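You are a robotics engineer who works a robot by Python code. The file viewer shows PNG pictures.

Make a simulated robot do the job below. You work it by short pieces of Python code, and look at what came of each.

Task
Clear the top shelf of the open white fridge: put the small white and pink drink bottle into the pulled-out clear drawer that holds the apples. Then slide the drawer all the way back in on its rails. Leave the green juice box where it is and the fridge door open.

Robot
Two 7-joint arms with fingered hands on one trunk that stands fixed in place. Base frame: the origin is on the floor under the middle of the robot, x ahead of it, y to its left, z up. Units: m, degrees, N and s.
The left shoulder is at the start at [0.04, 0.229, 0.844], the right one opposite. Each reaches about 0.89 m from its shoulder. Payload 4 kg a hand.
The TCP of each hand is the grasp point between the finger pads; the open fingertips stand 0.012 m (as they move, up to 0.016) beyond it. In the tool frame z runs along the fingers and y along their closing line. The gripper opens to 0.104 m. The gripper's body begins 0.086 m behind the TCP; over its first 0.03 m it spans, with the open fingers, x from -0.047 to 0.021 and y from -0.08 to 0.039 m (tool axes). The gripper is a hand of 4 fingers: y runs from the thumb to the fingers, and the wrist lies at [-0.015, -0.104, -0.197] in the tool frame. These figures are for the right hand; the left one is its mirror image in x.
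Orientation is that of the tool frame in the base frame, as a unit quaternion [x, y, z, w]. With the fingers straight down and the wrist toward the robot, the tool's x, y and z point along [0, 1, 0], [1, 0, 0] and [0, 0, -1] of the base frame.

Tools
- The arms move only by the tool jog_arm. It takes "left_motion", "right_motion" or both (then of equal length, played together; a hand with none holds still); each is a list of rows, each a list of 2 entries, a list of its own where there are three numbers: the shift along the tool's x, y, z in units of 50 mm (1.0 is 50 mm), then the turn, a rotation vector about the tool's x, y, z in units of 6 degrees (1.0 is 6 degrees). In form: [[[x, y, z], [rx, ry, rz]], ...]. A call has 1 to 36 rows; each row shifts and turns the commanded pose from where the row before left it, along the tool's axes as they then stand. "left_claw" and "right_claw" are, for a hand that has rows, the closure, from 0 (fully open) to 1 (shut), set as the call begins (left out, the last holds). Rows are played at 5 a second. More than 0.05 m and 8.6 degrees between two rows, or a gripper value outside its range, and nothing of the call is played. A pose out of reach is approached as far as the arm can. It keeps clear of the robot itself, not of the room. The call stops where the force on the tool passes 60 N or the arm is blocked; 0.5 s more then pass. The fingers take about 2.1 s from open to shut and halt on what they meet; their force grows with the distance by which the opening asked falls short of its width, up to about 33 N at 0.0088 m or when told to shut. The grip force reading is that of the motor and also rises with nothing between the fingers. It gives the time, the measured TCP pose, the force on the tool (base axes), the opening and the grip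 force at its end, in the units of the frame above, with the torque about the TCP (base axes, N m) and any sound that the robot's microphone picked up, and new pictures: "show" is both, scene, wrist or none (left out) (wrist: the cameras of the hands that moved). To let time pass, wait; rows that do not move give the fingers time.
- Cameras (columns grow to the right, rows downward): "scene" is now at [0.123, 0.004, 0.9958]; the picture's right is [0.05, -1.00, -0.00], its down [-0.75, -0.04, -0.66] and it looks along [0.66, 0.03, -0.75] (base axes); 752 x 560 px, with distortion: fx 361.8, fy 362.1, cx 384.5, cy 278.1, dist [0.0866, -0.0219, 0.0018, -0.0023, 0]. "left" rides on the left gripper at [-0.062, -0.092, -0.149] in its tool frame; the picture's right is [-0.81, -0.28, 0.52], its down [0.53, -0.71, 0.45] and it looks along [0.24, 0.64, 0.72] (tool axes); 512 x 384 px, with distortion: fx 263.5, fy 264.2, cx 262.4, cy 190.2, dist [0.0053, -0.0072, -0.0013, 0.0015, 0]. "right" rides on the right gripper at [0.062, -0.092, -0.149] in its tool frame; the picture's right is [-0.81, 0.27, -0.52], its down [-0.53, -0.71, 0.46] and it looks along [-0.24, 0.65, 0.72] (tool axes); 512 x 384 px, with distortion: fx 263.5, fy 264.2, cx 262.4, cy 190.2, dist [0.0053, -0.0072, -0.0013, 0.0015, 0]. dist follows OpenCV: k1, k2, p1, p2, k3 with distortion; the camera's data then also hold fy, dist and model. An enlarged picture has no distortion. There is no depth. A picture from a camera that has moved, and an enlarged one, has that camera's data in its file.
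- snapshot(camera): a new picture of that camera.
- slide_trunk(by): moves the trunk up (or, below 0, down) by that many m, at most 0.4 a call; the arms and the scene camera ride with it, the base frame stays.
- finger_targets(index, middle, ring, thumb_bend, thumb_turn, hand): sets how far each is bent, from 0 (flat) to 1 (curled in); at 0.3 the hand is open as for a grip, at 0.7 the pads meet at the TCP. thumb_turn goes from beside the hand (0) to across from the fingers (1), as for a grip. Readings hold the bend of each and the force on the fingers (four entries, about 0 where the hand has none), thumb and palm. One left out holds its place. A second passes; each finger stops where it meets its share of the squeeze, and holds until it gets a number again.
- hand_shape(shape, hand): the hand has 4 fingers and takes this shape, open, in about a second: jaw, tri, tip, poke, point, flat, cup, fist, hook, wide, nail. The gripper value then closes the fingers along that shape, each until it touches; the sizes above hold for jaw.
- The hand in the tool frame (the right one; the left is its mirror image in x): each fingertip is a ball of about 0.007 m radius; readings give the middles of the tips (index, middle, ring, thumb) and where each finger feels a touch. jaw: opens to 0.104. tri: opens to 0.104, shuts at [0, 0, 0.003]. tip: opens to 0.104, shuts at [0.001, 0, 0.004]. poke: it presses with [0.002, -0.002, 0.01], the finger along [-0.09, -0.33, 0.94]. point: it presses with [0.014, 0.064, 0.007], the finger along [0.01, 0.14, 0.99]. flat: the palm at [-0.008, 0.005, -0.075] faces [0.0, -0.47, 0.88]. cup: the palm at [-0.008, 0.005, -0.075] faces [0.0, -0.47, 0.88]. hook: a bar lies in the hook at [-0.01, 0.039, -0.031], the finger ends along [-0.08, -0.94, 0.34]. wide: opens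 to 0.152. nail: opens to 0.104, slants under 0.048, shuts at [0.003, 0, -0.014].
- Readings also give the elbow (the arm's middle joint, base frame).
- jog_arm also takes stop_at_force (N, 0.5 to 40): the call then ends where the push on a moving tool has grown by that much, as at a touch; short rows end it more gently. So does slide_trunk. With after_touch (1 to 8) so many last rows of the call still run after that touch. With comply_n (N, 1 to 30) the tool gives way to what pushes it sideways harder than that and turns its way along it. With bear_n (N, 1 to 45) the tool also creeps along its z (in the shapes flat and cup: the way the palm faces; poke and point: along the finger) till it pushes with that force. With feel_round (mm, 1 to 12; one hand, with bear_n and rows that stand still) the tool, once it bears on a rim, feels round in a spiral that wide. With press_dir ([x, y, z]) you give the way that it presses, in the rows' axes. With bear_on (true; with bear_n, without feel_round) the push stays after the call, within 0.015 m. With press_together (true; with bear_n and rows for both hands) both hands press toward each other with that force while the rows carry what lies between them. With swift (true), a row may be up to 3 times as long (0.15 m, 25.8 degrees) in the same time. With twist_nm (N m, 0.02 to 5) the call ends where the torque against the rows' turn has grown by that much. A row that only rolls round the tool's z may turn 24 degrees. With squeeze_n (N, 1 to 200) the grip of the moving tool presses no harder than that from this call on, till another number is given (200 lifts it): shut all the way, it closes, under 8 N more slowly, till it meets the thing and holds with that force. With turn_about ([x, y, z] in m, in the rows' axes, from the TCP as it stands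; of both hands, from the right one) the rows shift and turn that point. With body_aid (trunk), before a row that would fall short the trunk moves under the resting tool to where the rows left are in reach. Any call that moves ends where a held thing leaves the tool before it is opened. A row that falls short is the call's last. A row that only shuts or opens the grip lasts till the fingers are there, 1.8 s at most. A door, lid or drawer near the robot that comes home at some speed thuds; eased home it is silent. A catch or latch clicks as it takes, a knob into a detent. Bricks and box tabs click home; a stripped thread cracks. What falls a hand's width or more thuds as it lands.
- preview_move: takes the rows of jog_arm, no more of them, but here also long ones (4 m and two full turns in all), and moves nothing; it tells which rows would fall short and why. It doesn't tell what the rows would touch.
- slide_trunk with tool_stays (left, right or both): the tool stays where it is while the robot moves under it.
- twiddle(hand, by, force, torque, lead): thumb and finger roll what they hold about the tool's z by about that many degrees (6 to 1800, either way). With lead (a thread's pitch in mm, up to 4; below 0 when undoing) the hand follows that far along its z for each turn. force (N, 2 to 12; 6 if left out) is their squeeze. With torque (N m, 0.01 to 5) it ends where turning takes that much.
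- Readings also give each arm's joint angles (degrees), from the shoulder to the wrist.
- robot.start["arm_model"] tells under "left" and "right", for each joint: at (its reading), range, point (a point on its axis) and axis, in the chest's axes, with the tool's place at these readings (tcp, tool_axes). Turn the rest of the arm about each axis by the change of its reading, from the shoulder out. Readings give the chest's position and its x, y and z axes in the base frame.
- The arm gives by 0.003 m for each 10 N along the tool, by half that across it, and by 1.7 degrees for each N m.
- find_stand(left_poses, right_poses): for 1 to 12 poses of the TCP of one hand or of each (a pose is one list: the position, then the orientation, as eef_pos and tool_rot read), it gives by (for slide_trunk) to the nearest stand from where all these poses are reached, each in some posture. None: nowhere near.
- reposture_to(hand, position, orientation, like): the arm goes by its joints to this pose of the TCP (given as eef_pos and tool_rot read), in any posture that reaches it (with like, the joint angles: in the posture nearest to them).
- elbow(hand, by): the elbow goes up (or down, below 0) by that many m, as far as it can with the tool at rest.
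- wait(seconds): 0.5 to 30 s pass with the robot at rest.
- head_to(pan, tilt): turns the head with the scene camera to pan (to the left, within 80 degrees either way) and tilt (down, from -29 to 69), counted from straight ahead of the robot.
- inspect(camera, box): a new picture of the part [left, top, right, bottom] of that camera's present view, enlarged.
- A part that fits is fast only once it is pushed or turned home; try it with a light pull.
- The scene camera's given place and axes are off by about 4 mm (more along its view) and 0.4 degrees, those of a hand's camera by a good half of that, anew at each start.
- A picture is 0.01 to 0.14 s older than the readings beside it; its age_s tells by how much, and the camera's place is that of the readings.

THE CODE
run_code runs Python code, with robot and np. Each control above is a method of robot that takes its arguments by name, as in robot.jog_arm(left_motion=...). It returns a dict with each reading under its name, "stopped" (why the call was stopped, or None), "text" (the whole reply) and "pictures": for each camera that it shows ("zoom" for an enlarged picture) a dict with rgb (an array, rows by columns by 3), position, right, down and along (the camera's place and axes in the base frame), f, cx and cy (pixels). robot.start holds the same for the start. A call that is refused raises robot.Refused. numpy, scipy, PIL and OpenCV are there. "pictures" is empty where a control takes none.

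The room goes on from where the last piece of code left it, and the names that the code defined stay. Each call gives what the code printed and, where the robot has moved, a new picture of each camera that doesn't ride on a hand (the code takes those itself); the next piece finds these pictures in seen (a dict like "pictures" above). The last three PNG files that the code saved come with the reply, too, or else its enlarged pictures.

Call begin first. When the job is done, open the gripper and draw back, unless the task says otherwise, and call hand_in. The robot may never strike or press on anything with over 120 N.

Request:
begin()

```text
The code runs in /workdir/runs/start0.
t: 0.0
left_eef_pos: [0.4301, 0.2965, 0.8287]
left_tool_rot: [0.707, 0.707, 0.0, 0.0]
left_force: [0.2, -0.5, -0.5]
left_torque: [0.01, -0.01, -0.01]
left_gripper_width: 0.1035
left_grip_force: 0.1
left_shape: jaw
left_bend: [0.3, 0.3, 0.3, 0.3, 0.97]
left_finger forces: [0.0, 0.0, 0.0, 0.0, 0.0, 0.0]
left_fingertips: [[-0.0063, 0.0579, 0.0027], [0.0118, 0.0595, 0.0036], [0.028, 0.0604, 0.0004], [-0.0006, -0.0586, 0.0014]]
left_joint angles: [-0.8, 121.1, 24.0, 129.0, 98.4, -61.0, 53.4]
left_elbow: [0.072, 0.5153, 1.0324]
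right_eef_pos: [0.4508, -0.0492, 0.8083]
right_tool_rot: [0.707, 0.707, 0.0, 0.001]
right_force: [0.7, 0.0, -0.7]
right_torque: [-0.02, -0.03, 0.04]
right_gripper_width: 0.1037
right_grip_force: 0.0
right_shape: jaw
right_bend: [0.3, 0.3, 0.3, 0.3, 0.97]
right_finger forces: [0.1, 0.0, 0.0, 0.1, 0.1, 0.0]
right_fingertips: [[0.0062, 0.0583, 0.003], [-0.0112, 0.0586, 0.0036], [-0.0281, 0.0596, -0.0005], [0.0001, -0.0587, 0.0015]]
right_joint angles: [91.9, 24.3, -60.4, 122.0, 66.8, -116.4, 83.5]
right_elbow: [0.3654, -0.3472, 0.8716]
trunk travel left (down, up): [-0.05, 0.457]
chest position: [0.0106, -0.0005, 0.8438]
chest axes: [[0.9999, 0.0, -0.0134], [0.0, 1.0, 0.0], [0.0134, 0.0, 0.9999]]
head pan, tilt: [2.8, 47.9]
at 0 s; pictures: scene
```

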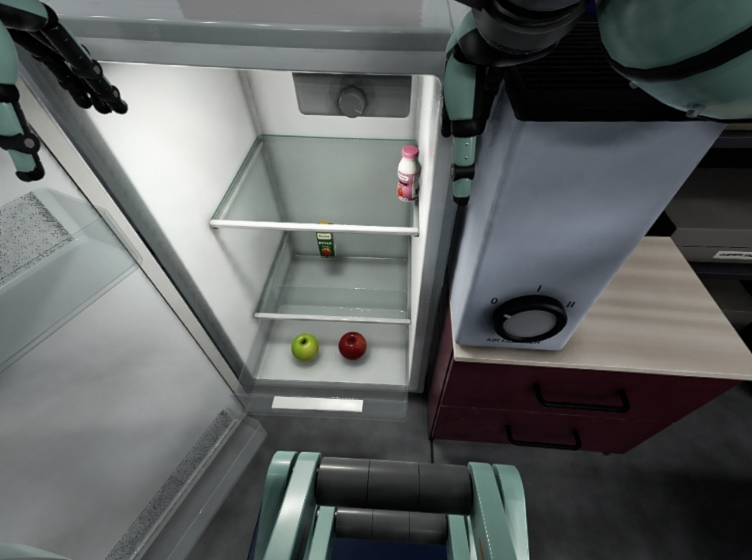

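```python
import json
print({k:(v if k not in('pictures',) else list(v.keys())) for k,v in robot.start.items() if k!='text'})
s=robot.start['pictures']['scene']
print({k:v for k,v in s.items() if k!='rgb'})
z=robot.inspect(camera='scene',box=[200,60,460,260])
z=robot.inspect(camera='scene',box=[200,250,460,450])
```

```text
{'stopped': None, 't': 0.0, 'left_eef_pos': [0.4301, 0.2965, 0.8287], 'left_tool_rot': [0.707, 0.707, 0.0, 0.0], 'left_force': [0.2, -0.5, -0.5], 'left_torque': [0.01, -0.01, -0.01], 'left_gripper_width': 0.1035, 'left_grip_force': 0.1, 'left_shape': 'jaw', 'left_bend': [0.3, 0.3, 0.3, 0.3, 0.97], 'left_finger forces': [0.0, 0.0, 0.0, 0.0, 0.0, 0.0], 'left_fingertips': [[-0.0063, 0.0579, 0.0027], [0.0118, 0.0595, 0.0036], [0.028, 0.0604, 0.0004], [-0.0006, -0.0586, 0.0014]], 'left_joint angles': [-0.8, 121.1, 24.0, 129.0, 98.4, -61.0, 53.4], 'left_elbow': [0.072, 0.5153, 1.0324], 'right_eef_pos': [0.4508, -0.0492, 0.8083], 'right_tool_rot': [0.707, 0.707, 0.0, 0.001], 'right_force': [0.7, 0.0, -0.7], 'right_torque': [-0.02, -0.03, 0.04], 'right_gripper_width': 0.1037, 'right_grip_force': 0.0, 'right_shape': 'jaw', 'right_bend': [0.3, 0.3, 0.3, 0.3, 0.97], 'right_finger forces': [0.1, 0.0, 0.0, 0.1, 0.1, 0.0], 'right_fingertips': [[0.0062, 0.0583, 0.003], [-0.0112, 0.0586, 0.0036], [-0.0281, 0.0596, -0.0005], [0.0001, -0.0587, 0.0015]], 'right_joint angles': [91.9, 24.3, -60.4, 122.0, 66.8, -116.4, 83.5], 'right_elbow': [0.3654, -0.3472, 0.8716], 'trunk travel left (down, up)': [-0.05, 0.457], 'chest position': [0.0106, -0.0005, 0.8438], 'chest axes': [[0.9999, 0.0, -0.0134], [0.0, 1.0, 0.0], [0.0134, 0.0, 0.9999]], 'head pan, tilt': [2.8, 47.9], 'pictures': ['scene', 'right', 'left'], 'arm_model': {'left': {'at': [-0.75, 121.12, 24.0, 129.03, 98.38,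 -61.03, 53.39], 'range': [[-66.0, 170.0], [-23.0, 147.0], [-147.0, 147.0], [2.0, 144.0], [-164.0, 164.0], [-115.0, 115.0], [-172.0, 172.0]], 'point': [[0.0287, 0.1579, 0.0007], [0.0287, 0.2289, 0.0007], [0.0287, 0.3174, 0.0542], [0.0564, 0.5174, 0.1894], [0.1456, 0.4627, 0.2027], [0.2978, 0.312, 0.191], [0.3321, 0.3121, 0.1479]], 'axis': [[0.0, -1.0, 0.0], [1.0, 0.0, 0.0002], [0.0001, -0.8561, -0.5168], [0.4069, 0.4721, -0.782], [-0.7097, 0.7024, 0.0548], [-0.6283, -0.5958, -0.5002], [-0.6226, -0.0005, 0.7826]], 'slides': [False, False, False, False, False, False, False], 'tcp': [0.4074, 0.2972, -0.0035], 'tool_axes': [[0.0003, 1.0, 0.0008], [0.9997, -0.0003, 0.0262], [0.0262, 0.0008, -0.9997]]}, 'right': {'at': [91.91, 24.33, -60.38, 121.98, 66.83, -116.4, 83.55], 'range': [[-66.0, 170.0], [-23.0, 147.0], [-147.0, 147.0], [2.0, 144.0], [-164.0, 164.0], [-115.0, 115.0], [-172.0, 172.0]], 'point': [[0.0287, -0.1579, 0.0007], [0.0287, -0.2289, 0.0007], [0.1228, -0.2715, 0.0051], [0.3525, -0.3467, 0.0309], [0.3613, -0.2548, 0.0817], [0.3188, -0.0638, 0.1697], [0.3531, -0.0638, 0.1268]], 'axis': [[0.0, -1.0, 0.0], [0.0468, 0.0, -0.9989], [0.9102, -0.4119, 0.0426], [-0.244, -0.4504, 0.8588], [-0.1982, 0.8901, 0.4105], [0.7767, -0.1128, 0.6197], [0.6236, -0.0001, -0.7817]], 'slides': [False, False, False, False, False, False, False], 'tcp': [0.4287, -0.0488, -0.0245], 'tool_axes': [[0.0004, 1.0, 0.0002], [0.9996, -0.0004, 0.0276], [0.0276, 0.0002, -0.9996]]}}}
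{'position': array([0.123 , 0.004 , 0.9958]), 'right': array([ 4.880e-02, -9.988e-01, -6.000e-04]), 'down': array([-0.7497, -0.0362, -0.6608]), 'along': array([ 0.66  ,  0.0327, -0.7505]), 'f': 361.8, 'cx': 384.5, 'cy': 278.1, 'fy': 362.1, 'dist': array([ 0.0866, -0.0219,  0.0018, -0.0023,  0.    ]), 'model': 'radial', 'age_s': 0.021}
at 0 s; pictures: 002_zoom.png, 003_zoom.png
```

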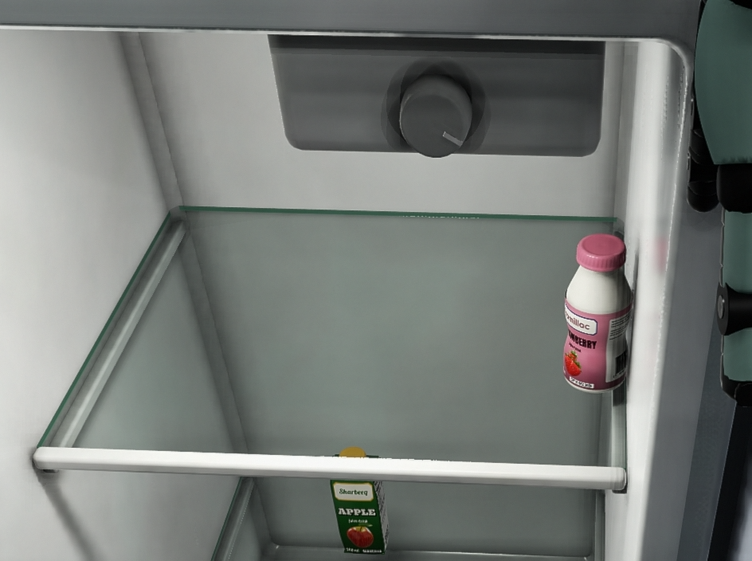

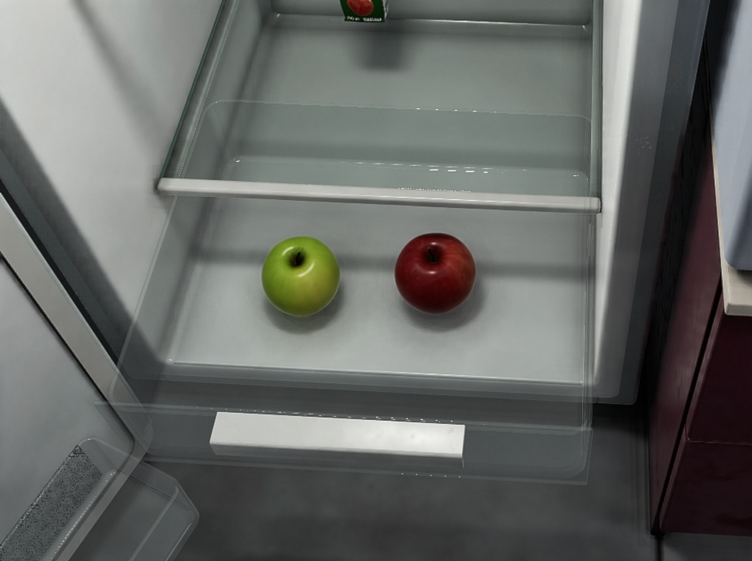

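```python
from PIL import Image
import cv2
from scipy.spatial.transform import Rotation as Rot
def save(p,name,scale=1):
    im=Image.fromarray(p['rgb'] if isinstance(p,dict) else p)
    if scale!=1: im=im.resize((int(im.width*scale),int(im.height*scale)),Image.LANCZOS)
    im.save(name)
def ray(p,u,v):
    K=np.array([[p['f'],0,p['cx']],[0,p.get('fy',p['f']),p['cy']],[0,0,1.]])
    d=p.get('dist',None)
    if d is None: d=np.zeros(5)
    xy=cv2.undistortPoints(np.array([[[u,v]]],float),K,np.array(d,float))[0,0]
    r=xy[0]*np.array(p['right'])+xy[1]*np.array(p['down'])+np.array(p['along'])
    return np.array(p['position']),r/np.linalg.norm(r)
def proj(p,X):
    X=np.atleast_2d(np.array(X,float))-np.array(p['position'])
    C=np.stack([X@p['right'],X@p['down'],X@p['along']],1)
    K=np.array([[p['f'],0,p['cx']],[0,p.get('fy',p['f']),p['cy']],[0,0,1.]])
    d=p.get('dist',None)
    if d is None: d=np.zeros(5)
    return cv2.projectPoints(C,np.zeros(3),np.zeros(3),K,np.array(d,float))[0][:,0]
def tri(*obs):
    A=np.zeros((3,3));b=np.zeros(3);rs=[]
    for p,u,v in obs:
        o,r=ray(p,u,v);M=np.eye(3)-np.outer(r,r);A+=M;b+=M@o;rs.append((o,M))
    X=np.linalg.solve(A,b)
    return X.round(4),[round(float(np.linalg.norm(M@(X-o))),4) for o,M in rs]
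def hit(p,u,v,ax,val):
    o,r=ray(p,u,v);return (o+r*(val-o[ax])/r[ax]).round(4)
S0=robot.start['pictures']['scene'];L0=robot.start['pictures']['left'];R0=robot.start['pictures']['right']
save(L0,'l.png',1.5);save(R0,'r.png',1.5)
print({k:v for k,v in L0.items() if k!='rgb'});print({k:v for k,v in R0.items() if k!='rgb'})
```

```text
{'position': array([0.3374, 0.237 , 0.9781]), 'right': array([-0.2772, -0.8097, -0.5173]), 'down': array([-0.7131,  0.5342, -0.4541]), 'along': array([ 0.644 ,  0.243 , -0.7253]), 'f': 263.5, 'cx': 262.4, 'cy': 190.2, 'fy': 264.2, 'dist': array([ 0.0053, -0.0072, -0.0013,  0.0015,  0.    ]), 'model': 'radial', 'age_s': 0.017}
{'position': array([0.3577, 0.0125, 0.9554]), 'right': array([ 0.2744, -0.8109,  0.5168]), 'down': array([-0.7136, -0.532 , -0.4559]), 'along': array([ 0.6446, -0.2437, -0.7247]), 'f': 263.5, 'cx': 262.4, 'cy': 190.2, 'fy': 264.2, 'dist': array([ 0.0053, -0.0072, -0.0013,  0.0015,  0.    ]), 'model': 'radial', 'age_s': 0.019}
at 0 s; pictures: l.png, r.png
```

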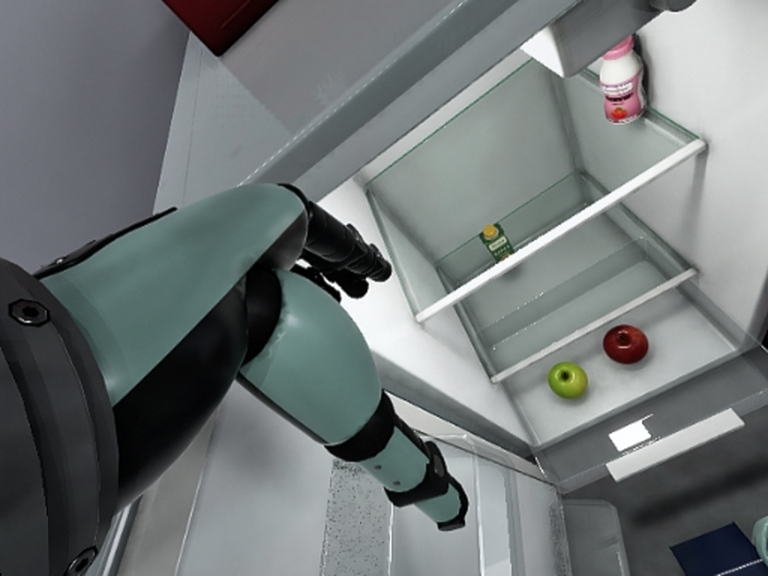

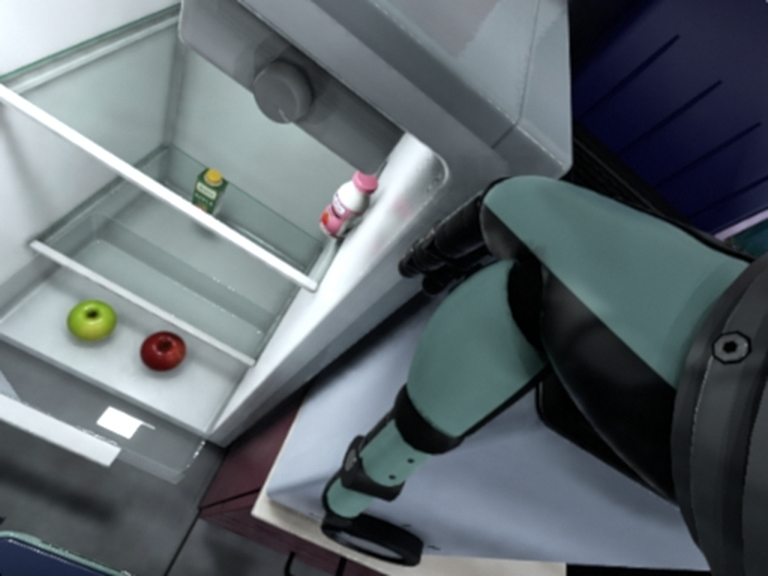

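```python
def zs(u,v,box):  # zoom px -> approx
    return None
k=1/1.5
pts={
'shelf_top_FR':[(S0,417,231),(L0,703*k,146*k),(R0,315*k,286*k)],
'shelf_top_FL':[(S0,211,222),(L0,419*k,318*k)],
'shelf2_FR':[(S0,410,320),(L0,694*k,272*k),(R0,254*k,362*k)],
'shelf2_FL':[(S0,255,315),(L0,493*k,380*k),(R0,32*k,244*k)],
'cap':[(S0,410,150),(R0,367*k,182*k)],
'green':[(S0,305,347),(L0,568*k,380*k),(R0,92*k,321*k)],
'red':[(S0,352,346),(L0,626*k,344*k),(R0,163*k,351*k)],
'handleR':[(S0,362,411),(L0,745*k,425*k),(R0,110*k,465*k)],
'handleL':[(S0,272,407),(L0,616*k,480*k)],
'knob':[(S0,351,101),(R0,279*k,95*k)],
'juice':[(S0,324,224),(L0,490*k,231*k),(R0,213*k,177*k)],
'shelf_BL':[(S0,260,136),(L0,367*k,186*k),(R0,182*k,8*k)],
}
for n,o in pts.items(): print(n,*tri(*o))
zl=robot.inspect(camera='left',box=[340,0,500,120])['pictures']['zoom']
zr=robot.inspect(camera='right',box=[160,70,320,190])['pictures']['zoom']
zc=robot.inspect(camera='scene',box=[345,130,475,227])['pictures']['zoom']
print({k:v for k,v in zc.items() if k!='rgb'})
```

```text
shelf_top_FR [ 0.6563 -0.0311  0.5292] [0.0018, 0.0045, 0.0036]
shelf_top_FL [0.6588 0.368  0.5302] [0.0023, 0.0023]
shelf2_FR [ 0.656  -0.0317  0.2249] [0.005, 0.0063, 0.0017]
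shelf2_FL [0.6536 0.3647 0.2277] [0.0036, 0.003, 0.0015]
cap [ 0.7551 -0.0125  0.6418] [0.0003, 0.0003]
green [0.6196 0.2455 0.1343] [0.0039, 0.0038, 0.0009]
red [0.6288 0.1183 0.1356] [0.0021, 0.0027, 0.0006]
handleR [0.4257 0.0699 0.2093] [0.0039, 0.0057, 0.0018]
handleL [0.4258 0.2654 0.2138] [0.0045, 0.0045]
knob [0.5541 0.0647 0.8127] [0.0013, 0.0013]
juice [0.8851 0.2123 0.3399] [0.0052, 0.0034, 0.002]
shelf_BL [0.9761 0.359  0.5378] [0.0052, 0.0032, 0.0057]
{'position': array([0.123 , 0.004 , 0.9958]), 'right': array([ 4.880e-02, -9.988e-01, -6.000e-04]), 'down': array([-0.7497, -0.0362, -0.6608]), 'along': array([ 0.66  ,  0.0327, -0.7505]), 'f': 2102.4, 'cx': 228.4, 'cy': 853.0, 'age_s': 0.021}
at 0 s; pictures: 004_zoom.png, 005_zoom.png, 006_zoom.png
```

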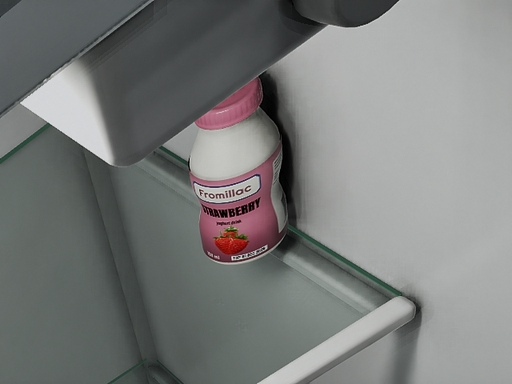

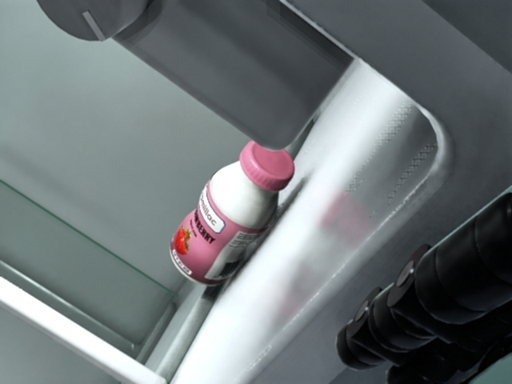

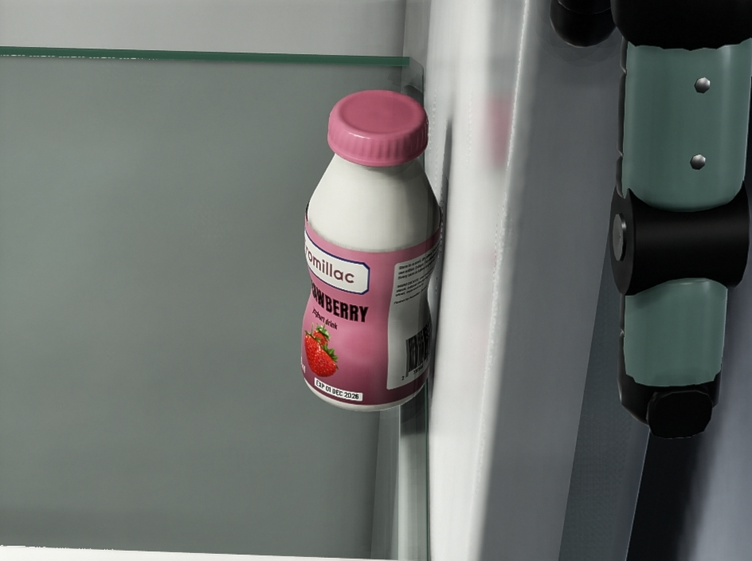

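```python
r=robot.head_to(pan=40,tilt=40);Sa=r['pictures']['scene'];save(Sa,'a.png')
r=robot.head_to(pan=-35,tilt=40);Sb=r['pictures']['scene'];save(Sb,'b.png')
r=robot.head_to(pan=5,tilt=15);Sc=r['pictures']['scene'];save(Sc,'c.png')
r=robot.head_to(pan=10,tilt=52);Sd=r['pictures']['scene']
for p in (Sa,Sb,Sc,Sd): print(p['position'])
print(r['text'])
```

```text
[0.1094 0.0552 1.0073]
[ 0.1138 -0.0493  1.0073]
[0.1383 0.0082 1.0471]
[0.1179 0.0133 0.9901]
t: 6.2
left_eef_pos: [0.4298, 0.2978, 0.8275]
left_tool_rot: [0.707, 0.707, 0.0, -0.002]
left_force: [-0.3, 1.2, 0.3]
left_torque: [-0.03, -0.02, -0.04]
left_gripper_width: 0.1035
left_grip_force: 0.0
left_shape: jaw
left_bend: [0.3, 0.3, 0.3, 0.3, 0.97]
left_finger forces: [0.0, 0.1, 0.0, 0.0, 0.1, 0.1]
left_fingertips: [[-0.0063, 0.0579, 0.0027], [0.0118, 0.0595, 0.0036], [0.028, 0.0604, 0.0004], [-0.0006, -0.0586, 0.0014]]
left_joint angles: [-0.8, 121.1, 23.9, 129.1, 98.3, -61.0, 53.4]
left_elbow: [0.0711, 0.5144, 1.0312]
right_eef_pos: [0.4511, -0.0494, 0.8085]
right_tool_rot: [0.707, 0.707, 0.0, 0.001]
right_force: [0.1, 0.0, 0.2]
right_torque: [0.01, -0.01, 0.01]
right_gripper_width: 0.1037
right_grip_force: 0.1
right_shape: jaw
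right_bend: [0.3, 0.3, 0.3, 0.3, 0.97]
right_finger forces: [0.0, 0.0, 0.0, 0.0, 0.0, 0.0]
right_fingertips: [[0.0062, 0.0583, 0.003], [-0.0112, 0.0586, 0.0036], [-0.0281, 0.0596, -0.0005], [0.0001, -0.0587, 0.0015]]
right_joint angles: [91.9, 24.3, -60.4, 121.9, 66.8, -116.4, 83.4]
right_elbow: [0.3654, -0.3472, 0.8716]
trunk travel left (down, up): [-0.05, 0.457]
chest position: [0.0106, -0.0005, 0.8438]
chest axes: [[0.9999, 0.0, -0.0134], [0.0, 1.0, 0.0], [0.0134, 0.0, 0.9999]]
head pan, tilt: [10.1, 52.1]
at 6 s; pictures: scene, a.png, b.png, c.png
```

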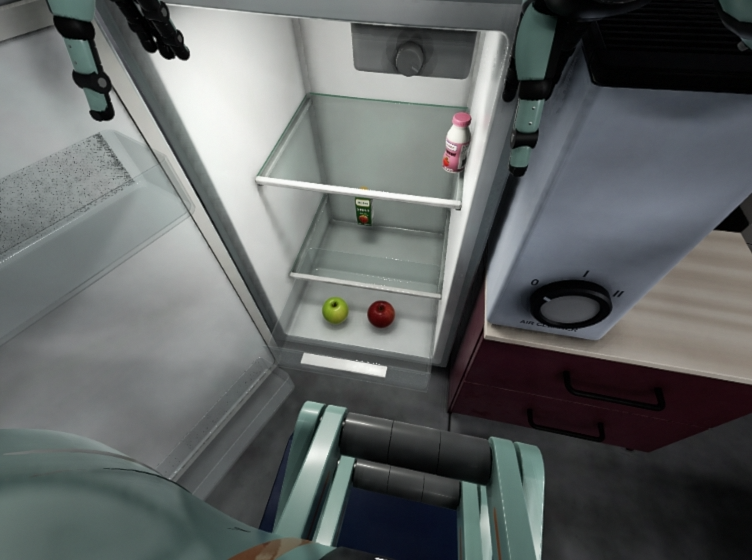

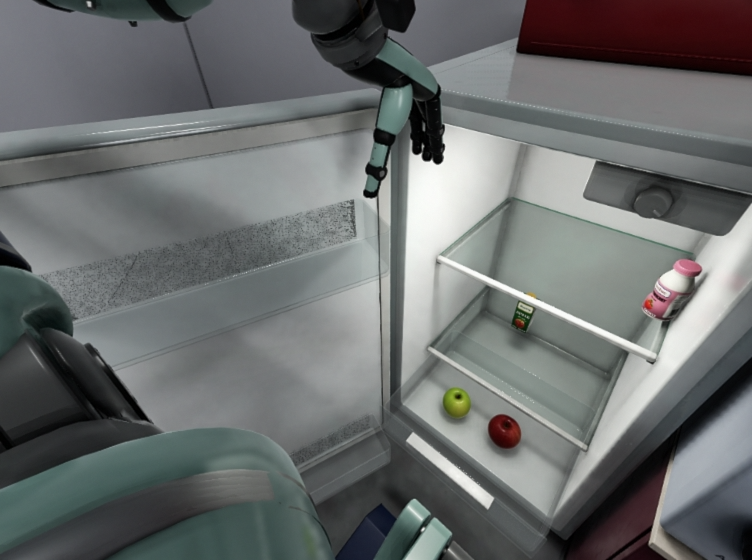

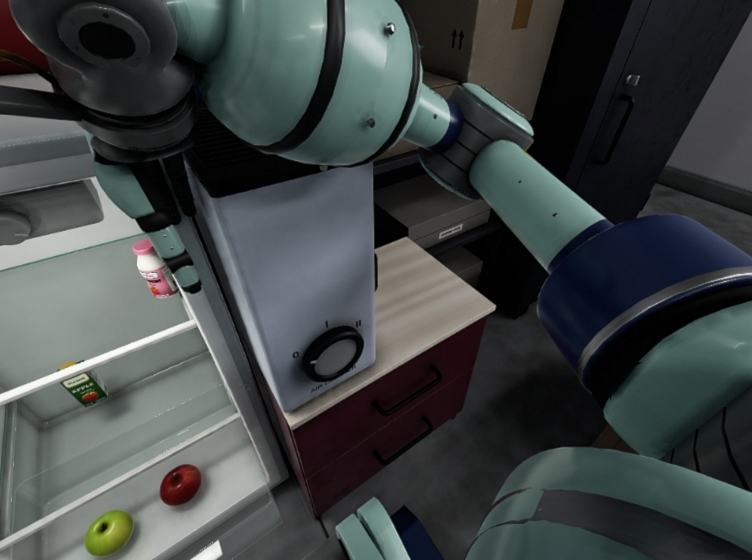

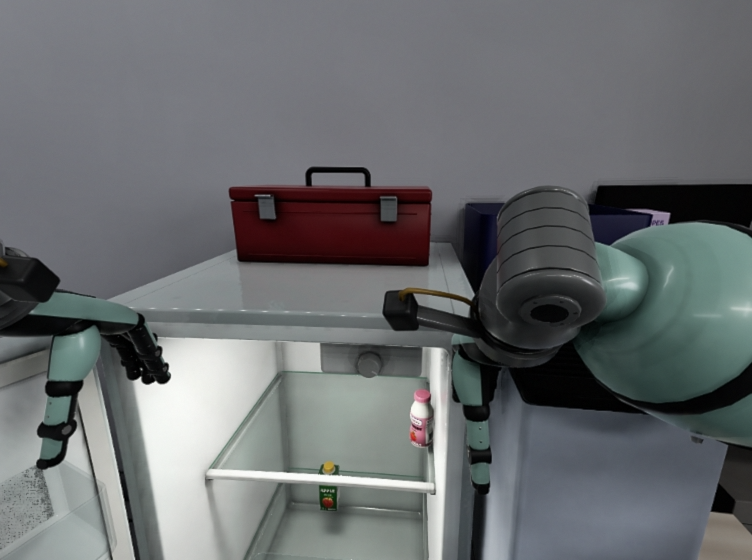

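```python
zl2=robot.inspect(camera='left',box=[310,160,512,360])['pictures']['zoom']
zr2=robot.inspect(camera='right',box=[0,135,200,340])['pictures']['zoom']
zc2=robot.inspect(camera='scene',box=[255,245,475,409])['pictures']['zoom']
for p in (zl2,zr2,zc2): print(p['rgb'].shape,p['f'])
```

```text
(384, 512, 3) 504.2
(384, 512, 3) 490.0
(561, 752, 3) 1248.3
at 6 s; pictures: 012_zoom.png, 013_zoom.png, 014_zoom.png
```

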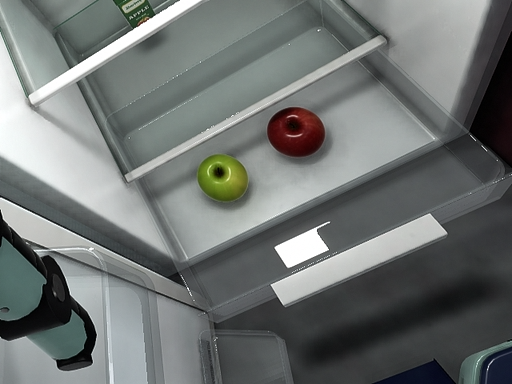

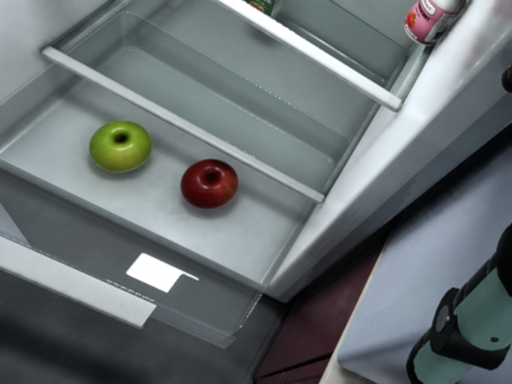

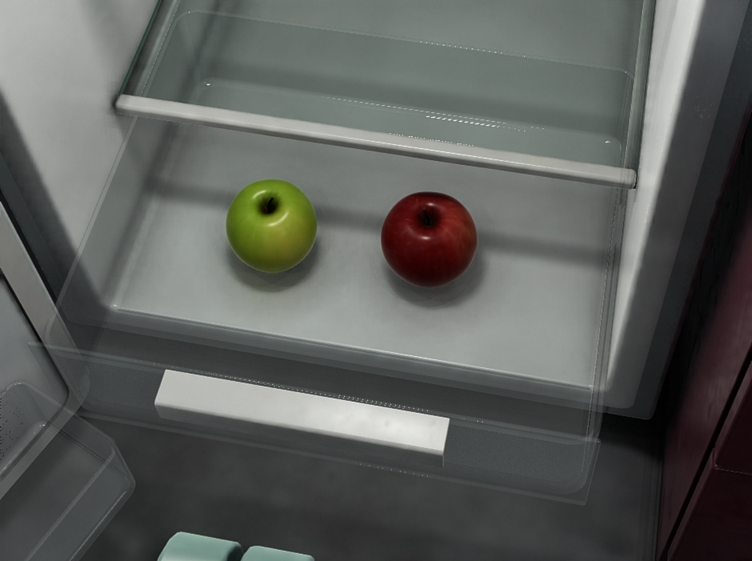

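```python
pts={
'handle_top_backR':[(zl2,430,214),(zr2,157,305),(zc2,448,419)],
'handle_top_frontR':[(zl2,447,233),(zr2,143,326),(zc2,443,452)],
'handle_top_backL':[(zl2,271,284),(zc2,165,371)],
'handle_top_frontL':[(zl2,283,305),(zc2,155,403)],
'green_stem':[(zl2,219,171),(zr2,120,137),(zc2,269,206)],
'red_stem':[(zl2,294,123),(zr2,214,175),(zc2,428,216)],
'green_c':[(zl2,223,178),(zr2,120,146),(zc2,271.5,226)],
'red_c':[(zl2,296.5,132),(zr2,209.5,184),(zc2,429,239)],
'shelf2_R':[(zl2,385,41),(zr2,322,198),(zc2,634,179)],
'shelf2_L':[(zl2,127,177),(zr2,45,52),(zc2,118,103)],
'drawer_bottom_FR':[(zr2,226,348),(zc2,586,504)],
'drawer_top_FR':[(zr2,236,338),(zc2,599,440)],
'fridge_floor_FR':[(zl2,437,141),(zr2,266,287),(zc2,608,391)],
'fridge_floor_FL':[(zl2,188,261),(zc2,106,306)],
'fridge_outer_FR':[(zr2,285,303),(zc2,652,419)],
'cab_top_FL':[(R0,252*k,513*k),(S0,454,360),(Sb,290,428)],
'cleaner_bottom_FL':[(R0,268*k,495*k),(S0,457,343),(Sb,287,411)],
'cleaner_top_FL':[(S0,517,121),(Sb,212,197),(Sc,527,404),(Sd,593,85)],
'fridge_top_FR':[(R0,572*k,170*k),(Sc,478,318)],
'housing_FR_top':[(zr,355,57),(S0,412,75),(Sc,421,348)],
'housing_L_bottom_back':[(R0,184*k,45*k),(S0,300,113),(zl,115,166)],
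'open_TR':[(zr,435,125),(S0,439,79),(Sc,447,352)],
}
for n,o in pts.items(): print(n,*tri(*o))
```

```text
handle_top_backR [0.4499 0.07   0.2106] [0.0031, 0.0015, 0.0016]
handle_top_frontR [0.4262 0.0694 0.2105] [0.0034, 0.0015, 0.0023]
handle_top_backL [0.4496 0.2655 0.2124] [0.0024, 0.0024]
handle_top_frontL [0.4251 0.2656 0.2133] [0.0036, 0.0036]
green_stem [0.6204 0.245  0.1635] [0.0026, 0.0012, 0.0033]
red_stem [0.632  0.1172 0.1658] [0.0028, 0.0015, 0.0012]
green_c [0.6184 0.2454 0.1355] [0.0036, 0.0005, 0.0035]
red_c [0.6284 0.1175 0.1361] [0.0028, 0.0003, 0.0026]
shelf2_R [ 0.6541 -0.0326  0.2228] [0.0045, 0.003, 0.0028]
shelf2_L [0.6534 0.3653 0.2262] [0.0019, 0.0017, 0.0023]
drawer_bottom_FR [ 0.4509 -0.0317  0.103 ] [0.0001, 0.0001]
drawer_top_FR [ 0.4523 -0.0299  0.2154] [0.0001, 0.0001]
fridge_floor_FR [ 0.5494 -0.0364  0.0735] [0.0066, 0.001, 0.0068]
fridge_floor_FL [0.5358 0.3585 0.1177] [0.002, 0.002]
fridge_outer_FR [ 0.5412 -0.0767  0.0659] [0.0008, 0.0008]
cab_top_FL [ 0.4127 -0.0927  0.4792] [0.0004, 0.0019, 0.0023]
cleaner_bottom_FL [ 0.4308 -0.0969  0.4971] [0.0012, 0.0016, 0.0026]
cleaner_top_FL [ 0.4382 -0.0946  0.848 ] [0.0008, 0.0012, 0.0003, 0.0003]
fridge_top_FR [ 0.5175 -0.0619  0.8967] [0.0004, 0.0004]
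housing_FR_top [ 0.5674 -0.003   0.8349] [0.0013, 0.0023, 0.0017]
housing_L_bottom_back [0.5796 0.133  0.7848] [0.0014, 0.0005, 0.0013]
open_TR [ 0.5843 -0.036   0.8237] [0.0022, 0.0023, 0.0026]
at 6 s; pictures: none, as the robot has not moved
```

```python
print('cap',tri((zc,378,113),(zr,268,160)))
print('straw',tri((zc,319,357),(zr,181,240),(zl,231,242)))
print('exp',tri((zc,338,390),(zr,182,264),(zl,249,254)))
print('shelfFR',tri((zl,412,306),(zr2,398,103),(S0,417,231)))
print('housing bottom corner',hit(zl,120,166,1,0.135), hit(zl,22,102,1,0.135))
def overlay(p,curves,name,scale=1):
    im=cv2.resize(p['rgb'].copy(),None,fx=scale,fy=scale,interpolation=cv2.INTER_CUBIC)
    for c in curves:
        c=np.array(c,float)
        if (((c-p['position'])@p['along'])<0.02).any(): continue
        q=(proj(p,c)+0.5)*scale-0.5
        cv2.polylines(im,[np.round(q*16).astype(np.int32)],False,(255,255,0),1,cv2.LINE_AA,4)
    if name: Image.fromarray(im).save(name)
    return im
def circ(c,r,n=40):
    a=np.linspace(0,2*np.pi,n);return np.array(c)+r*np.stack([np.cos(a),np.sin(a),0*a],1)
B=np.array([0.754,-0.012,0.534])
cs=[circ(B+[0,0,h],r) for h,r in((0.002,.022),(0.065,.023),(0.108,.016))]
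a=overlay(zl,cs,None);b=overlay(zr,cs,None)
Image.fromarray(np.hstack([a,b])).save('a.png');overlay(zc,cs,'b.png')
# door
for uv in ((0,133),(375,88),(0,186),(378,128)): print('door',uv,hit(Sa,*uv,2,0.86),hit(Sa,*uv,2,0.83))
print('bin corner',tri((Sa,354,199),(S0,33,192),(Sd,102,133)),tri((Sa,357,236),(S0,71,239),(Sd,134,180)),tri((Sa,388,270),(S0,138,266),(Sd,190,214)))
print('low bin',tri((zl2,285,340),(zc2,133,485)))
AM=robot.start['arm_model']
def fk(hand,q,chest_p,chest_R):
    m=AM[hand];R=np.eye(3);t=np.zeros(3);P=[]
    for i in range(7):
        p=np.array(m['point'][i]);ax=np.array(m['axis'][i]);ax/=np.linalg.norm(ax)
        P.append(R@p+t)
        Ri=Rot.from_rotvec(ax*np.radians(q[i]-m['at'][i])).as_matrix()
        t=R@(p-Ri@p)+t;R=R@Ri
    P.append(R@np.array(m['tcp'])+t)
    T=R@np.array(m['tool_axes']).T
    return np.array(P)@chest_R.T+chest_p, chest_R@T
def chest(r): return np.array(r['chest position']),np.array(r['chest axes']).T
P,T=fk('left',r['left_joint angles'],*chest(r));print(P.round(3),T.round(3))
```

```text
cap (array([ 0.7583, -0.0116,  0.6407]), [0.002, 0.002])
straw (array([0.7517, 0.0043, 0.5502]), [0.0016, 0.0018, 0.0006])
exp (array([ 0.747 , -0.0035,  0.5379]), [0.0018, 0.0005, 0.0014])
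shelfFR (array([ 0.6546, -0.0311,  0.5322]), [0.0029, 0.0035, 0.0014])
housing bottom corner [0.5726 0.135  0.7908] [0.6365 0.135  0.7897]
door (0, 133) [0.1642 0.6336 0.86  ] [0.1754 0.7513 0.83  ]
door (375, 88) [0.5752 0.4653 0.86  ] [0.6701 0.5489 0.83  ]
door (0, 186) [0.1295 0.4867 0.86  ] [0.1336 0.5746 0.83  ]
door (378, 128) [0.4445 0.3471 0.86  ] [0.5127 0.4066 0.83  ]
bin corner (array([0.4631, 0.4156, 0.7358]), [0.0007, 0.0008, 0.0008]) (array([0.4439, 0.3956, 0.6853]), [0.0016, 0.0022, 0.0012]) (array([0.4117, 0.3081, 0.6772]), [0.0058, 0.0025, 0.0034])
low bin (array([0.3987, 0.2911, 0.1222]), [0.0037, 0.0037])
[[0.039 0.157 0.844]
 [0.039 0.228 0.844]
 [0.04  0.317 0.898]
 [0.07  0.517 1.032]
 [0.159 0.462 1.044]
 [0.311 0.312 1.03 ]
 [0.345 0.312 0.986]
 [0.418 0.297 0.834]] [[ 0.001  1.     0.011]
 [ 1.    -0.001  0.001]
 [ 0.001  0.011 -1.   ]]
at 6 s; pictures: a.png, b.png
```

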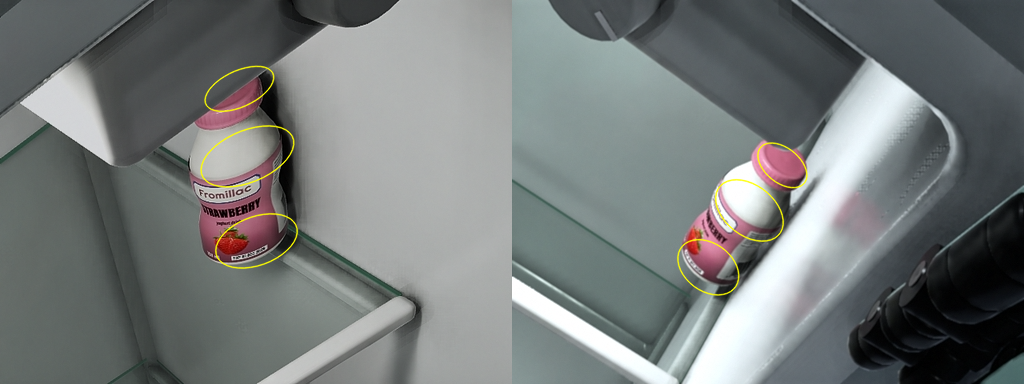

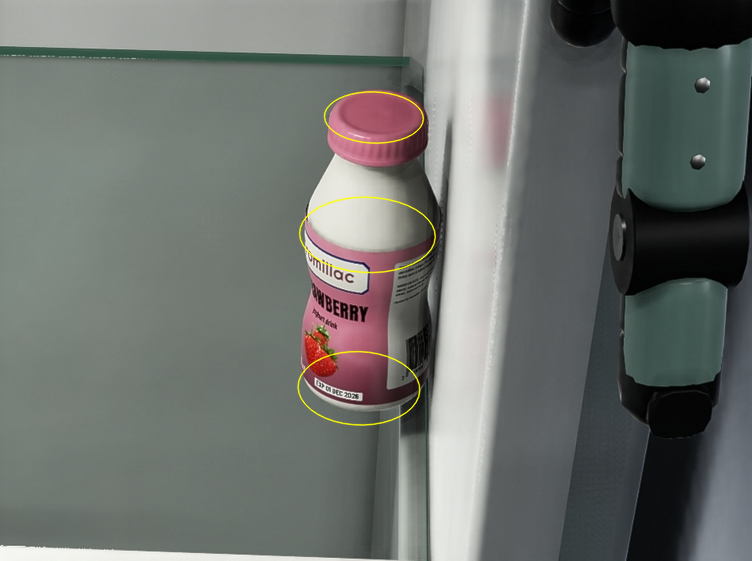

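```python
from scipy.optimize import least_squares
ST={'r':r}
def upd(r): ST['r']=r; return r
def pose(h,r=None):
    r=r or ST['r'];return np.array(r[h+'_eef_pos']),Rot.from_quat(r[h+'_tool_rot']).as_matrix()
def mkrows(p0,R0,wps,step=0.03,ang=6.0,n=None):
    rows=[];p=np.array(p0,float);R=R0.copy()
    for p1,R1 in wps:
        p1=np.array(p1,float);R1=R if R1 is None else R1
        rv=Rot.from_matrix(R.T@R1).as_rotvec()
        m=n or max(1,int(np.ceil(max(np.linalg.norm(p1-p)/step,np.degrees(np.linalg.norm(rv))/ang))))
        d=(p1-p)/m
        for i in range(m):
            rows.append([(R.T@d/0.05).round(5).tolist(),(np.degrees(rv/m)/6).round(5).tolist()])
            R=R@Rot.from_rotvec(rv/m).as_matrix()
        p=p1
    return rows
def brief(r,h='left'):
    print('t',r['t'],'stopped:',r['stopped'])
    for kx in ('eef_pos','tool_rot','force','gripper_width','grip_force','finger forces','joint angles','elbow'): print(' ',h,kx,r[h+'_'+kx])
    print('  trunk',r['trunk travel left (down, up)'],'chest',r['chest position'])
    for l in r['text'].split('\n'):
        if not l.startswith(('left_','right_','t:','trunk travel','chest ','head pan')): print('  |',l)
def go(h,wps,step=0.03,ang=6.0,claw=None,show=None,pv=False,**kw):
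    rows=mkrows(*pose(h),wps,step,ang)
    if pv:
        x=robot.preview_move(**{h+'_motion':rows});print(x['text']);return x
    a={h+'_motion':rows}
    if claw is not None: a[h+'_claw']=claw
    if show: a['show']=show
    r=upd(robot.jog_arm(**a,**kw));brief(r,h);return r
def ik(hand,p,R,q0,chest_p,chest_R=np.eye(3),elbow=None,w=0.05):
    rng=np.array(AM[hand]['range']);q0=np.clip(q0,rng[:,0]+1,rng[:,1]-1)
    def f(q):
        P,T=fk(hand,q,chest_p,chest_R)
        e=[P[-1]-p,0.3*Rot.from_matrix(T@R.T).as_rotvec(),1e-5*(q-q0)]
        if elbow is not None: e.append(w*(P[3]-elbow))
        return np.concatenate(e)
    s=least_squares(f,q0,bounds=(rng[:,0],rng[:,1]),x_scale=30)
    P,T=fk(hand,s.x,chest_p,chest_R)
    return s.x.round(1),P.round(3),round(float(np.linalg.norm(s.fun[:6])),4)
def Rz(d): return Rot.from_euler('z',d,degrees=True).as_matrix()
def Ry(d): return Rot.from_euler('y',d,degrees=True).as_matrix()
def Rx(d): return Rot.from_euler('x',d,degrees=True).as_matrix()
RDOWN=np.array([[0,1,0],[1,0,0],[0,0,-1.]]).T
def Rside(yaw,tilt):  # tilt 0: tool z=-y, x=down ; tilt 90: RDOWN
    return Rz(yaw)@Rx(-(90-tilt))@RDOWN
print(Rside(0,0).round(2))
CH=np.array([0.0106,0,0.794])
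for name,p,R in (('grasp',[0.763,-0.010,0.59],Rside(10,15)),('pre',[0.753,0.05,0.605],Rside(10,15)),('out',[0.55,0.06,0.62],Rside(10,15)),('out2',[0.45,0.06,0.62],Rside(10,15)),('mid',[0.53,0.1,0.4],Rside(10,45)),('drawer',[0.53,0.12,0.13],Rside(0,75)),('drawer-45',[0.52,0.12,0.13],Rside(45,75)),('drawer-90',[0.52,0.12,0.13],Rside(90,75))):
    print(name,R[:,2].round(2))
    q,P,e=ik('left',np.array(p),R,np.array([20,10,0,70,0,0,0.]),CH,elbow=np.array([0.15,0.27,0.45]),w=0.01);print('  ',q,'elbow',P[3],'wrist',P[5],e)
go('left',[(pose('left')[0]+[-0.05,0,0],None)],pv=True)
go('right',[(pose('right')[0]+[-0.04,0,0],None)],pv=True)
```

```text
[[ 0.  1.  0.]
 [ 0.  0. -1.]
 [-1.  0. -0.]]
grasp [ 0.17 -0.95 -0.26]
   [ 47.4  -1.7 -10.4  54.8  60.6 -40.3  27.1] elbow [0.316 0.213 0.588] wrist [0.626 0.163 0.627] 0.0
pre [ 0.17 -0.95 -0.26]
   [ 44.9   2.5  -5.5  62.1  60.7 -47.8  28.1] elbow [0.307 0.241 0.576] wrist [0.616 0.223 0.642] 0.0
out [ 0.17 -0.95 -0.26]
   [ 14.4   6.6  -3.9 116.7  47.8 -61.3  52.5] elbow [0.158 0.267 0.472] wrist [0.413 0.233 0.657] 0.0
out2 [ 0.17 -0.95 -0.26]
   [-1.000e-01  7.800e+00 -3.100e+00  1.356e+02  4.540e+01 -6.360e+01
  5.700e+01] elbow [0.073 0.274 0.454] wrist [0.313 0.233 0.657] 0.0
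mid [ 0.12 -0.7  -0.71]
   [  3.7   8.   -6.7 105.4  32.4 -57.8  31.7] elbow [0.096 0.273 0.456] wrist [0.401 0.23  0.529] 0.0
drawer [ 0.   -0.26 -0.97]
   [ 14.2   5.3 -20.9  53.9  17.  -27.2  15.4] elbow [0.156 0.25  0.47 ] wrist [0.426 0.185 0.317] 0.0
drawer-45 [ 0.18 -0.18 -0.97]
   [ 14.3   1.6 -34.2  54.8 -32.  -50.2 102.1] elbow [0.153 0.222 0.468] wrist [0.4   0.092 0.317] 0.0
drawer-90 [ 0.26 -0.   -0.97]
   [ 35.1 -16.6 -22.1  10.8 -43.7 -64.3 147.1] elbow [0.254 0.119 0.546] wrist [0.451 0.018 0.32 ] 0.0046
every row is in reach
left fingertips at the last pose, as now bent (base frame): [[0.436, 0.291, 0.826], [0.437, 0.308, 0.825], [0.438, 0.325, 0.829], [0.319, 0.297, 0.827]]
every row is in reach
right fingertips at the last pose, as now bent (base frame): [[0.467, -0.043, 0.805], [0.468, -0.06, 0.804], [0.468, -0.077, 0.808], [0.35, -0.049, 0.806]]
at 6 s; pictures: scene
```

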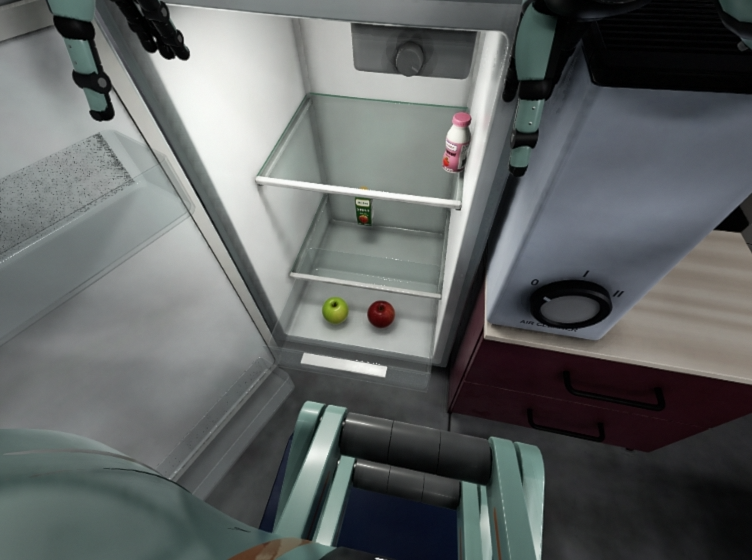

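```python
r=go('left',[(pose('left')[0]+[-0.04,0,0],None)],step=0.02)
r=go('right',[(pose('right')[0]+[-0.04,0.0,0],None)],step=0.02)
r=upd(robot.slide_trunk(by=0.15));brief(r)
L1=robot.snapshot(camera='left')['pictures']['left'];S1=robot.head_to(pan=40,tilt=50)['pictures']['scene']
r=upd(robot.slide_trunk(by=0.2));brief(r);brief(r,'right')
L2=robot.snapshot(camera='left')['pictures']['left'];S2=robot.snapshot(camera='scene')['pictures']['scene']
save(S1,'a.png');save(L2,'b.png',1.5)
```

```text
t 7.7 stopped: None
  left eef_pos [0.3873, 0.2971, 0.8289]
  left tool_rot [0.707, 0.707, -0.001, -0.001]
  left force [-0.7, 0.2, 0.0]
  left gripper_width 0.1036
  left grip_force 0.0
  left finger forces [0.0, 0.1, 0.1, 0.0, 0.0, 0.0]
  left joint angles [8.5, 116.2, 21.0, 135.5, 99.1, -66.6, 54.9]
  left elbow [0.0439, 0.5348, 1.0093]
  trunk [-0.05, 0.457] chest [0.0105, -0.0004, 0.8438]
  | left joints allow a turn about the tool's z of: [210.0, -130.0]
t 9.3 stopped: None
  right eef_pos [0.4093, -0.0476, 0.8075]
  right tool_rot [0.707, 0.707, 0.0, 0.001]
  right force [0.0, 0.2, -0.1]
  right gripper_width 0.1034
  right grip_force 0.0
  right finger forces [0.1, 0.0, 0.0, 0.0, 0.0, 0.1]
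  right joint angles [96.6, 25.3, -62.9, 128.4, 74.0, -116.2, 92.6]
  right elbow [0.3569, -0.3509, 0.8962]
  trunk [-0.05, 0.457] chest [0.0105, -0.0005, 0.8439]
  | right joints allow a turn about the tool's z of: [130.0, -240.0]
t 11.7 stopped: None
  left eef_pos [0.3879, 0.2975, 0.9794]
  left tool_rot [0.708, 0.706, 0.0, -0.002]
  left force [-0.5, -0.2, 0.5]
  left gripper_width 0.1036
  left grip_force 0.1
  left finger forces [0.0, 0.0, 0.1, 0.0, 0.0, 0.1]
  left joint angles [8.7, 115.9, 21.3, 135.7, 99.3, -67.1, 55.0]
  left elbow [0.0433, 0.5336, 1.1577]
  trunk [-0.2, 0.307] chest [0.0134, -0.0006, 0.9945]
t 16.1 stopped: None
  left eef_pos [0.3891, 0.2966, 1.1793]
  left tool_rot [0.708, 0.706, 0.0, -0.002]
  left force [0.3, -0.6, -0.6]
  left gripper_width 0.1036
  left grip_force 0.1
  left finger forces [0.0, 0.1, 0.1, 0.0, 0.1, 0.0]
  left joint angles [9.4, 115.7, 20.9, 136.0, 99.4, -67.3, 54.9]
  left elbow [0.0415, 0.5354, 1.3542]
  trunk [-0.4, 0.107] chest [0.016, 0.0002, 1.1932]
t 16.1 stopped: None
  right eef_pos [0.4098, -0.0488, 1.157]
  right tool_rot [0.707, 0.707, 0.0, 0.001]
  right force [0.4, 0.6, -0.1]
  right gripper_width 0.1034
  right grip_force 0.0
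  right finger forces [0.1, 0.1, 0.0, 0.0, 0.0, 0.1]
  right joint angles [97.2, 25.3, -63.2, 128.9, 74.8, -116.2, 93.6]
  right elbow [0.3601, -0.349, 1.2476]
  trunk [-0.4, 0.107] chest [0.016, 0.0002, 1.1932]
at 16 s; pictures: scene, a.png, b.png
```

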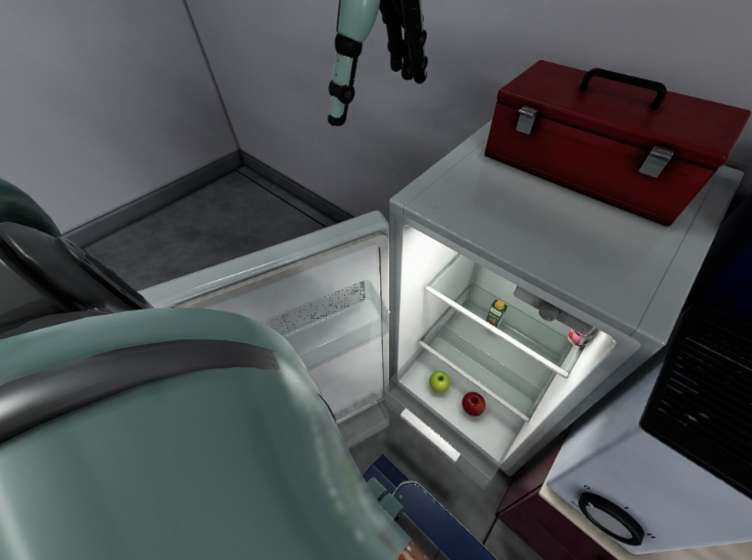

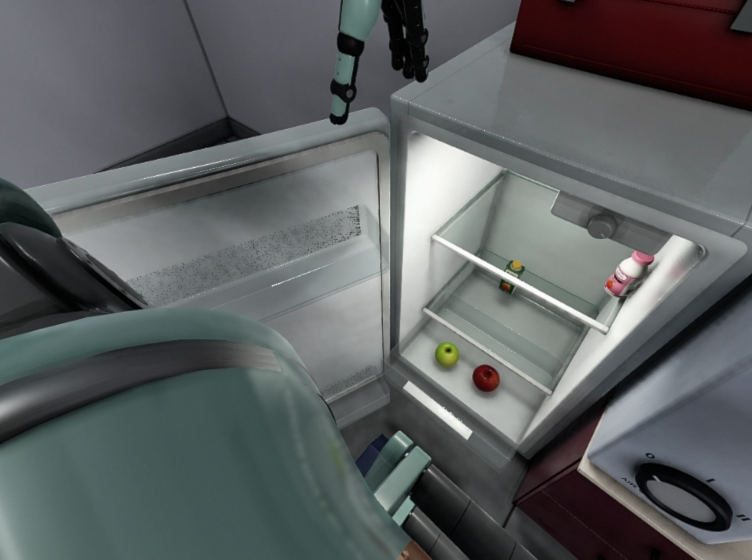

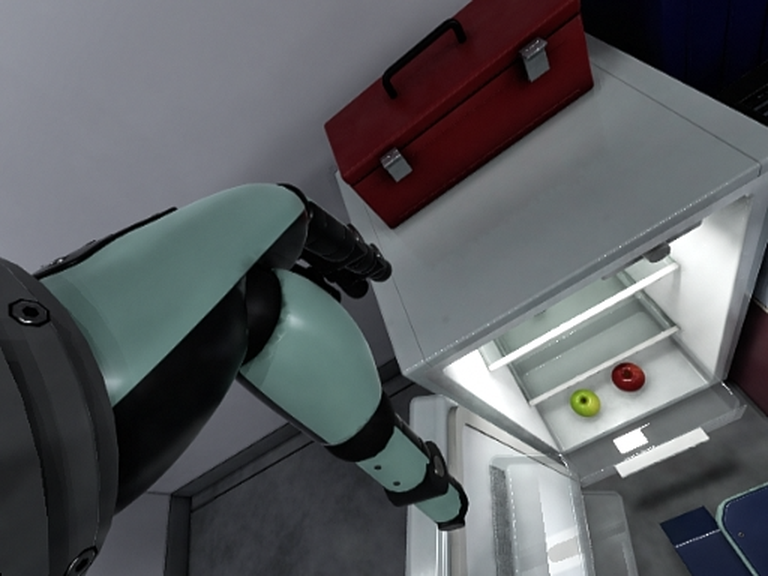

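```python
print('fridge top FL',tri((S2,391,200),(S1,392,95),(L2,405*k,374*k)))
print('door hinge top',tri((S2,384,213),(S1,383,110)))
print('bin top at door',tri((S2,365,281),(S1,358,206),(Sa,354,199)))
print('bin front bottom',tri((S2,389,330),(S1,388,270),(Sa,388,270),(S0,138,266)))
for uv in ((575,478),(590,570),(413,398),(407,570),(445,400),(450,570)): print(uv,[hit(L2,uv[0]*k,uv[1]*k,2,zz) for zz in (0.62,0.7,0.87)])
cp,cR=chest(ST['r'])
for q in ([0,12,0,100,0,0,0],[0,12,45,100,0,0,0],[0,12,-45,100,0,0,0],[-10,12,50,115,0,0,0],[-10,12,-50,115,0,0,0]):
    P,T=fk('right',np.array(q,float),cp,cR);print(q,'el',P[3].round(2),'wr',P[5].round(2),'tcp',P[7].round(2),T.T.round(2).tolist())
zz=robot.inspect(camera='left',box=[260,250,440,384])['pictures']['zoom']
```

```text
fridge top FL (array([0.5497, 0.412 , 0.8857]), [0.003, 0.0016, 0.0044])
door hinge top (array([0.5243, 0.406 , 0.8743]), [0.0006, 0.0006])
bin top at door (array([0.44  , 0.3906, 0.7542]), [0.0022, 0.0017, 0.0009])
bin front bottom (array([0.4146, 0.307 , 0.6776]), [0.0042, 0.0022, 0.0042, 0.0049])
(575, 478) [array([0.398 , 0.3158, 0.62  ]), array([0.3865, 0.3068, 0.7   ]), array([0.362 , 0.2876, 0.87  ])]
(590, 570) [array([0.2924, 0.3588, 0.62  ]), array([0.2928, 0.345 , 0.7   ]), array([0.2937, 0.3155, 0.87  ])]
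(413, 398) [array([0.6399, 0.5229, 0.62  ]), array([0.6011, 0.4904, 0.7   ]), array([0.5185, 0.4215, 0.87  ])]
(407, 570) [array([0.3764, 0.6345, 0.62  ]), array([0.3673, 0.5894, 0.7   ]), array([0.348 , 0.4937, 0.87  ])]
(445, 400) [array([0.6036, 0.461 , 0.62  ]), array([0.5689, 0.4356, 0.7   ]), array([0.495 , 0.3815, 0.87  ])]
(450, 570) [array([0.3535, 0.5591, 0.62  ]), array([0.347 , 0.5226, 0.7   ]), array([0.3332, 0.4449, 0.87  ])]
[0, 12, 0, 100, 0, 0, 0] el [ 0.08 -0.3   0.86] wr [ 0.39 -0.3   0.88] tcp [ 0.61 -0.28  0.88] [[-0.0, 0.98, -0.21], [0.45, 0.19, 0.87], [0.89, -0.09, -0.44]]
[0, 12, 45, 100, 0, 0, 0] el [ 0.07 -0.32  0.86] wr [ 0.29 -0.53  0.93] tcp [ 0.46 -0.68  0.97] [[0.71, 0.69, -0.15], [0.32, -0.13, 0.94], [0.63, -0.71, -0.31]]
[0, 12, -45, 100, 0, 0, 0] el [ 0.07 -0.28  0.85] wr [ 0.29 -0.06  0.83] tcp [0.44 0.11 0.8 ] [[-0.71, 0.69, -0.15], [0.32, 0.5, 0.8], [0.63, 0.52, -0.58]]
[-10, 12, 50, 115, 0, 0, 0] el [ 0.01 -0.32  0.86] wr [ 0.22 -0.53  0.98] tcp [ 0.38 -0.66  1.04] [[0.73, 0.63, -0.26], [0.3, 0.05, 0.95], [0.61, -0.78, -0.16]]
[-10, 12, -50, 115, 0, 0, 0] el [ 0.   -0.28  0.85] wr [ 0.2  -0.03  0.88] tcp [0.33 0.15 0.88] [[-0.78, 0.63, 0.0], [0.29, 0.36, 0.89], [0.56, 0.69, -0.46]]
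at 16 s; pictures: 027_zoom.png
```

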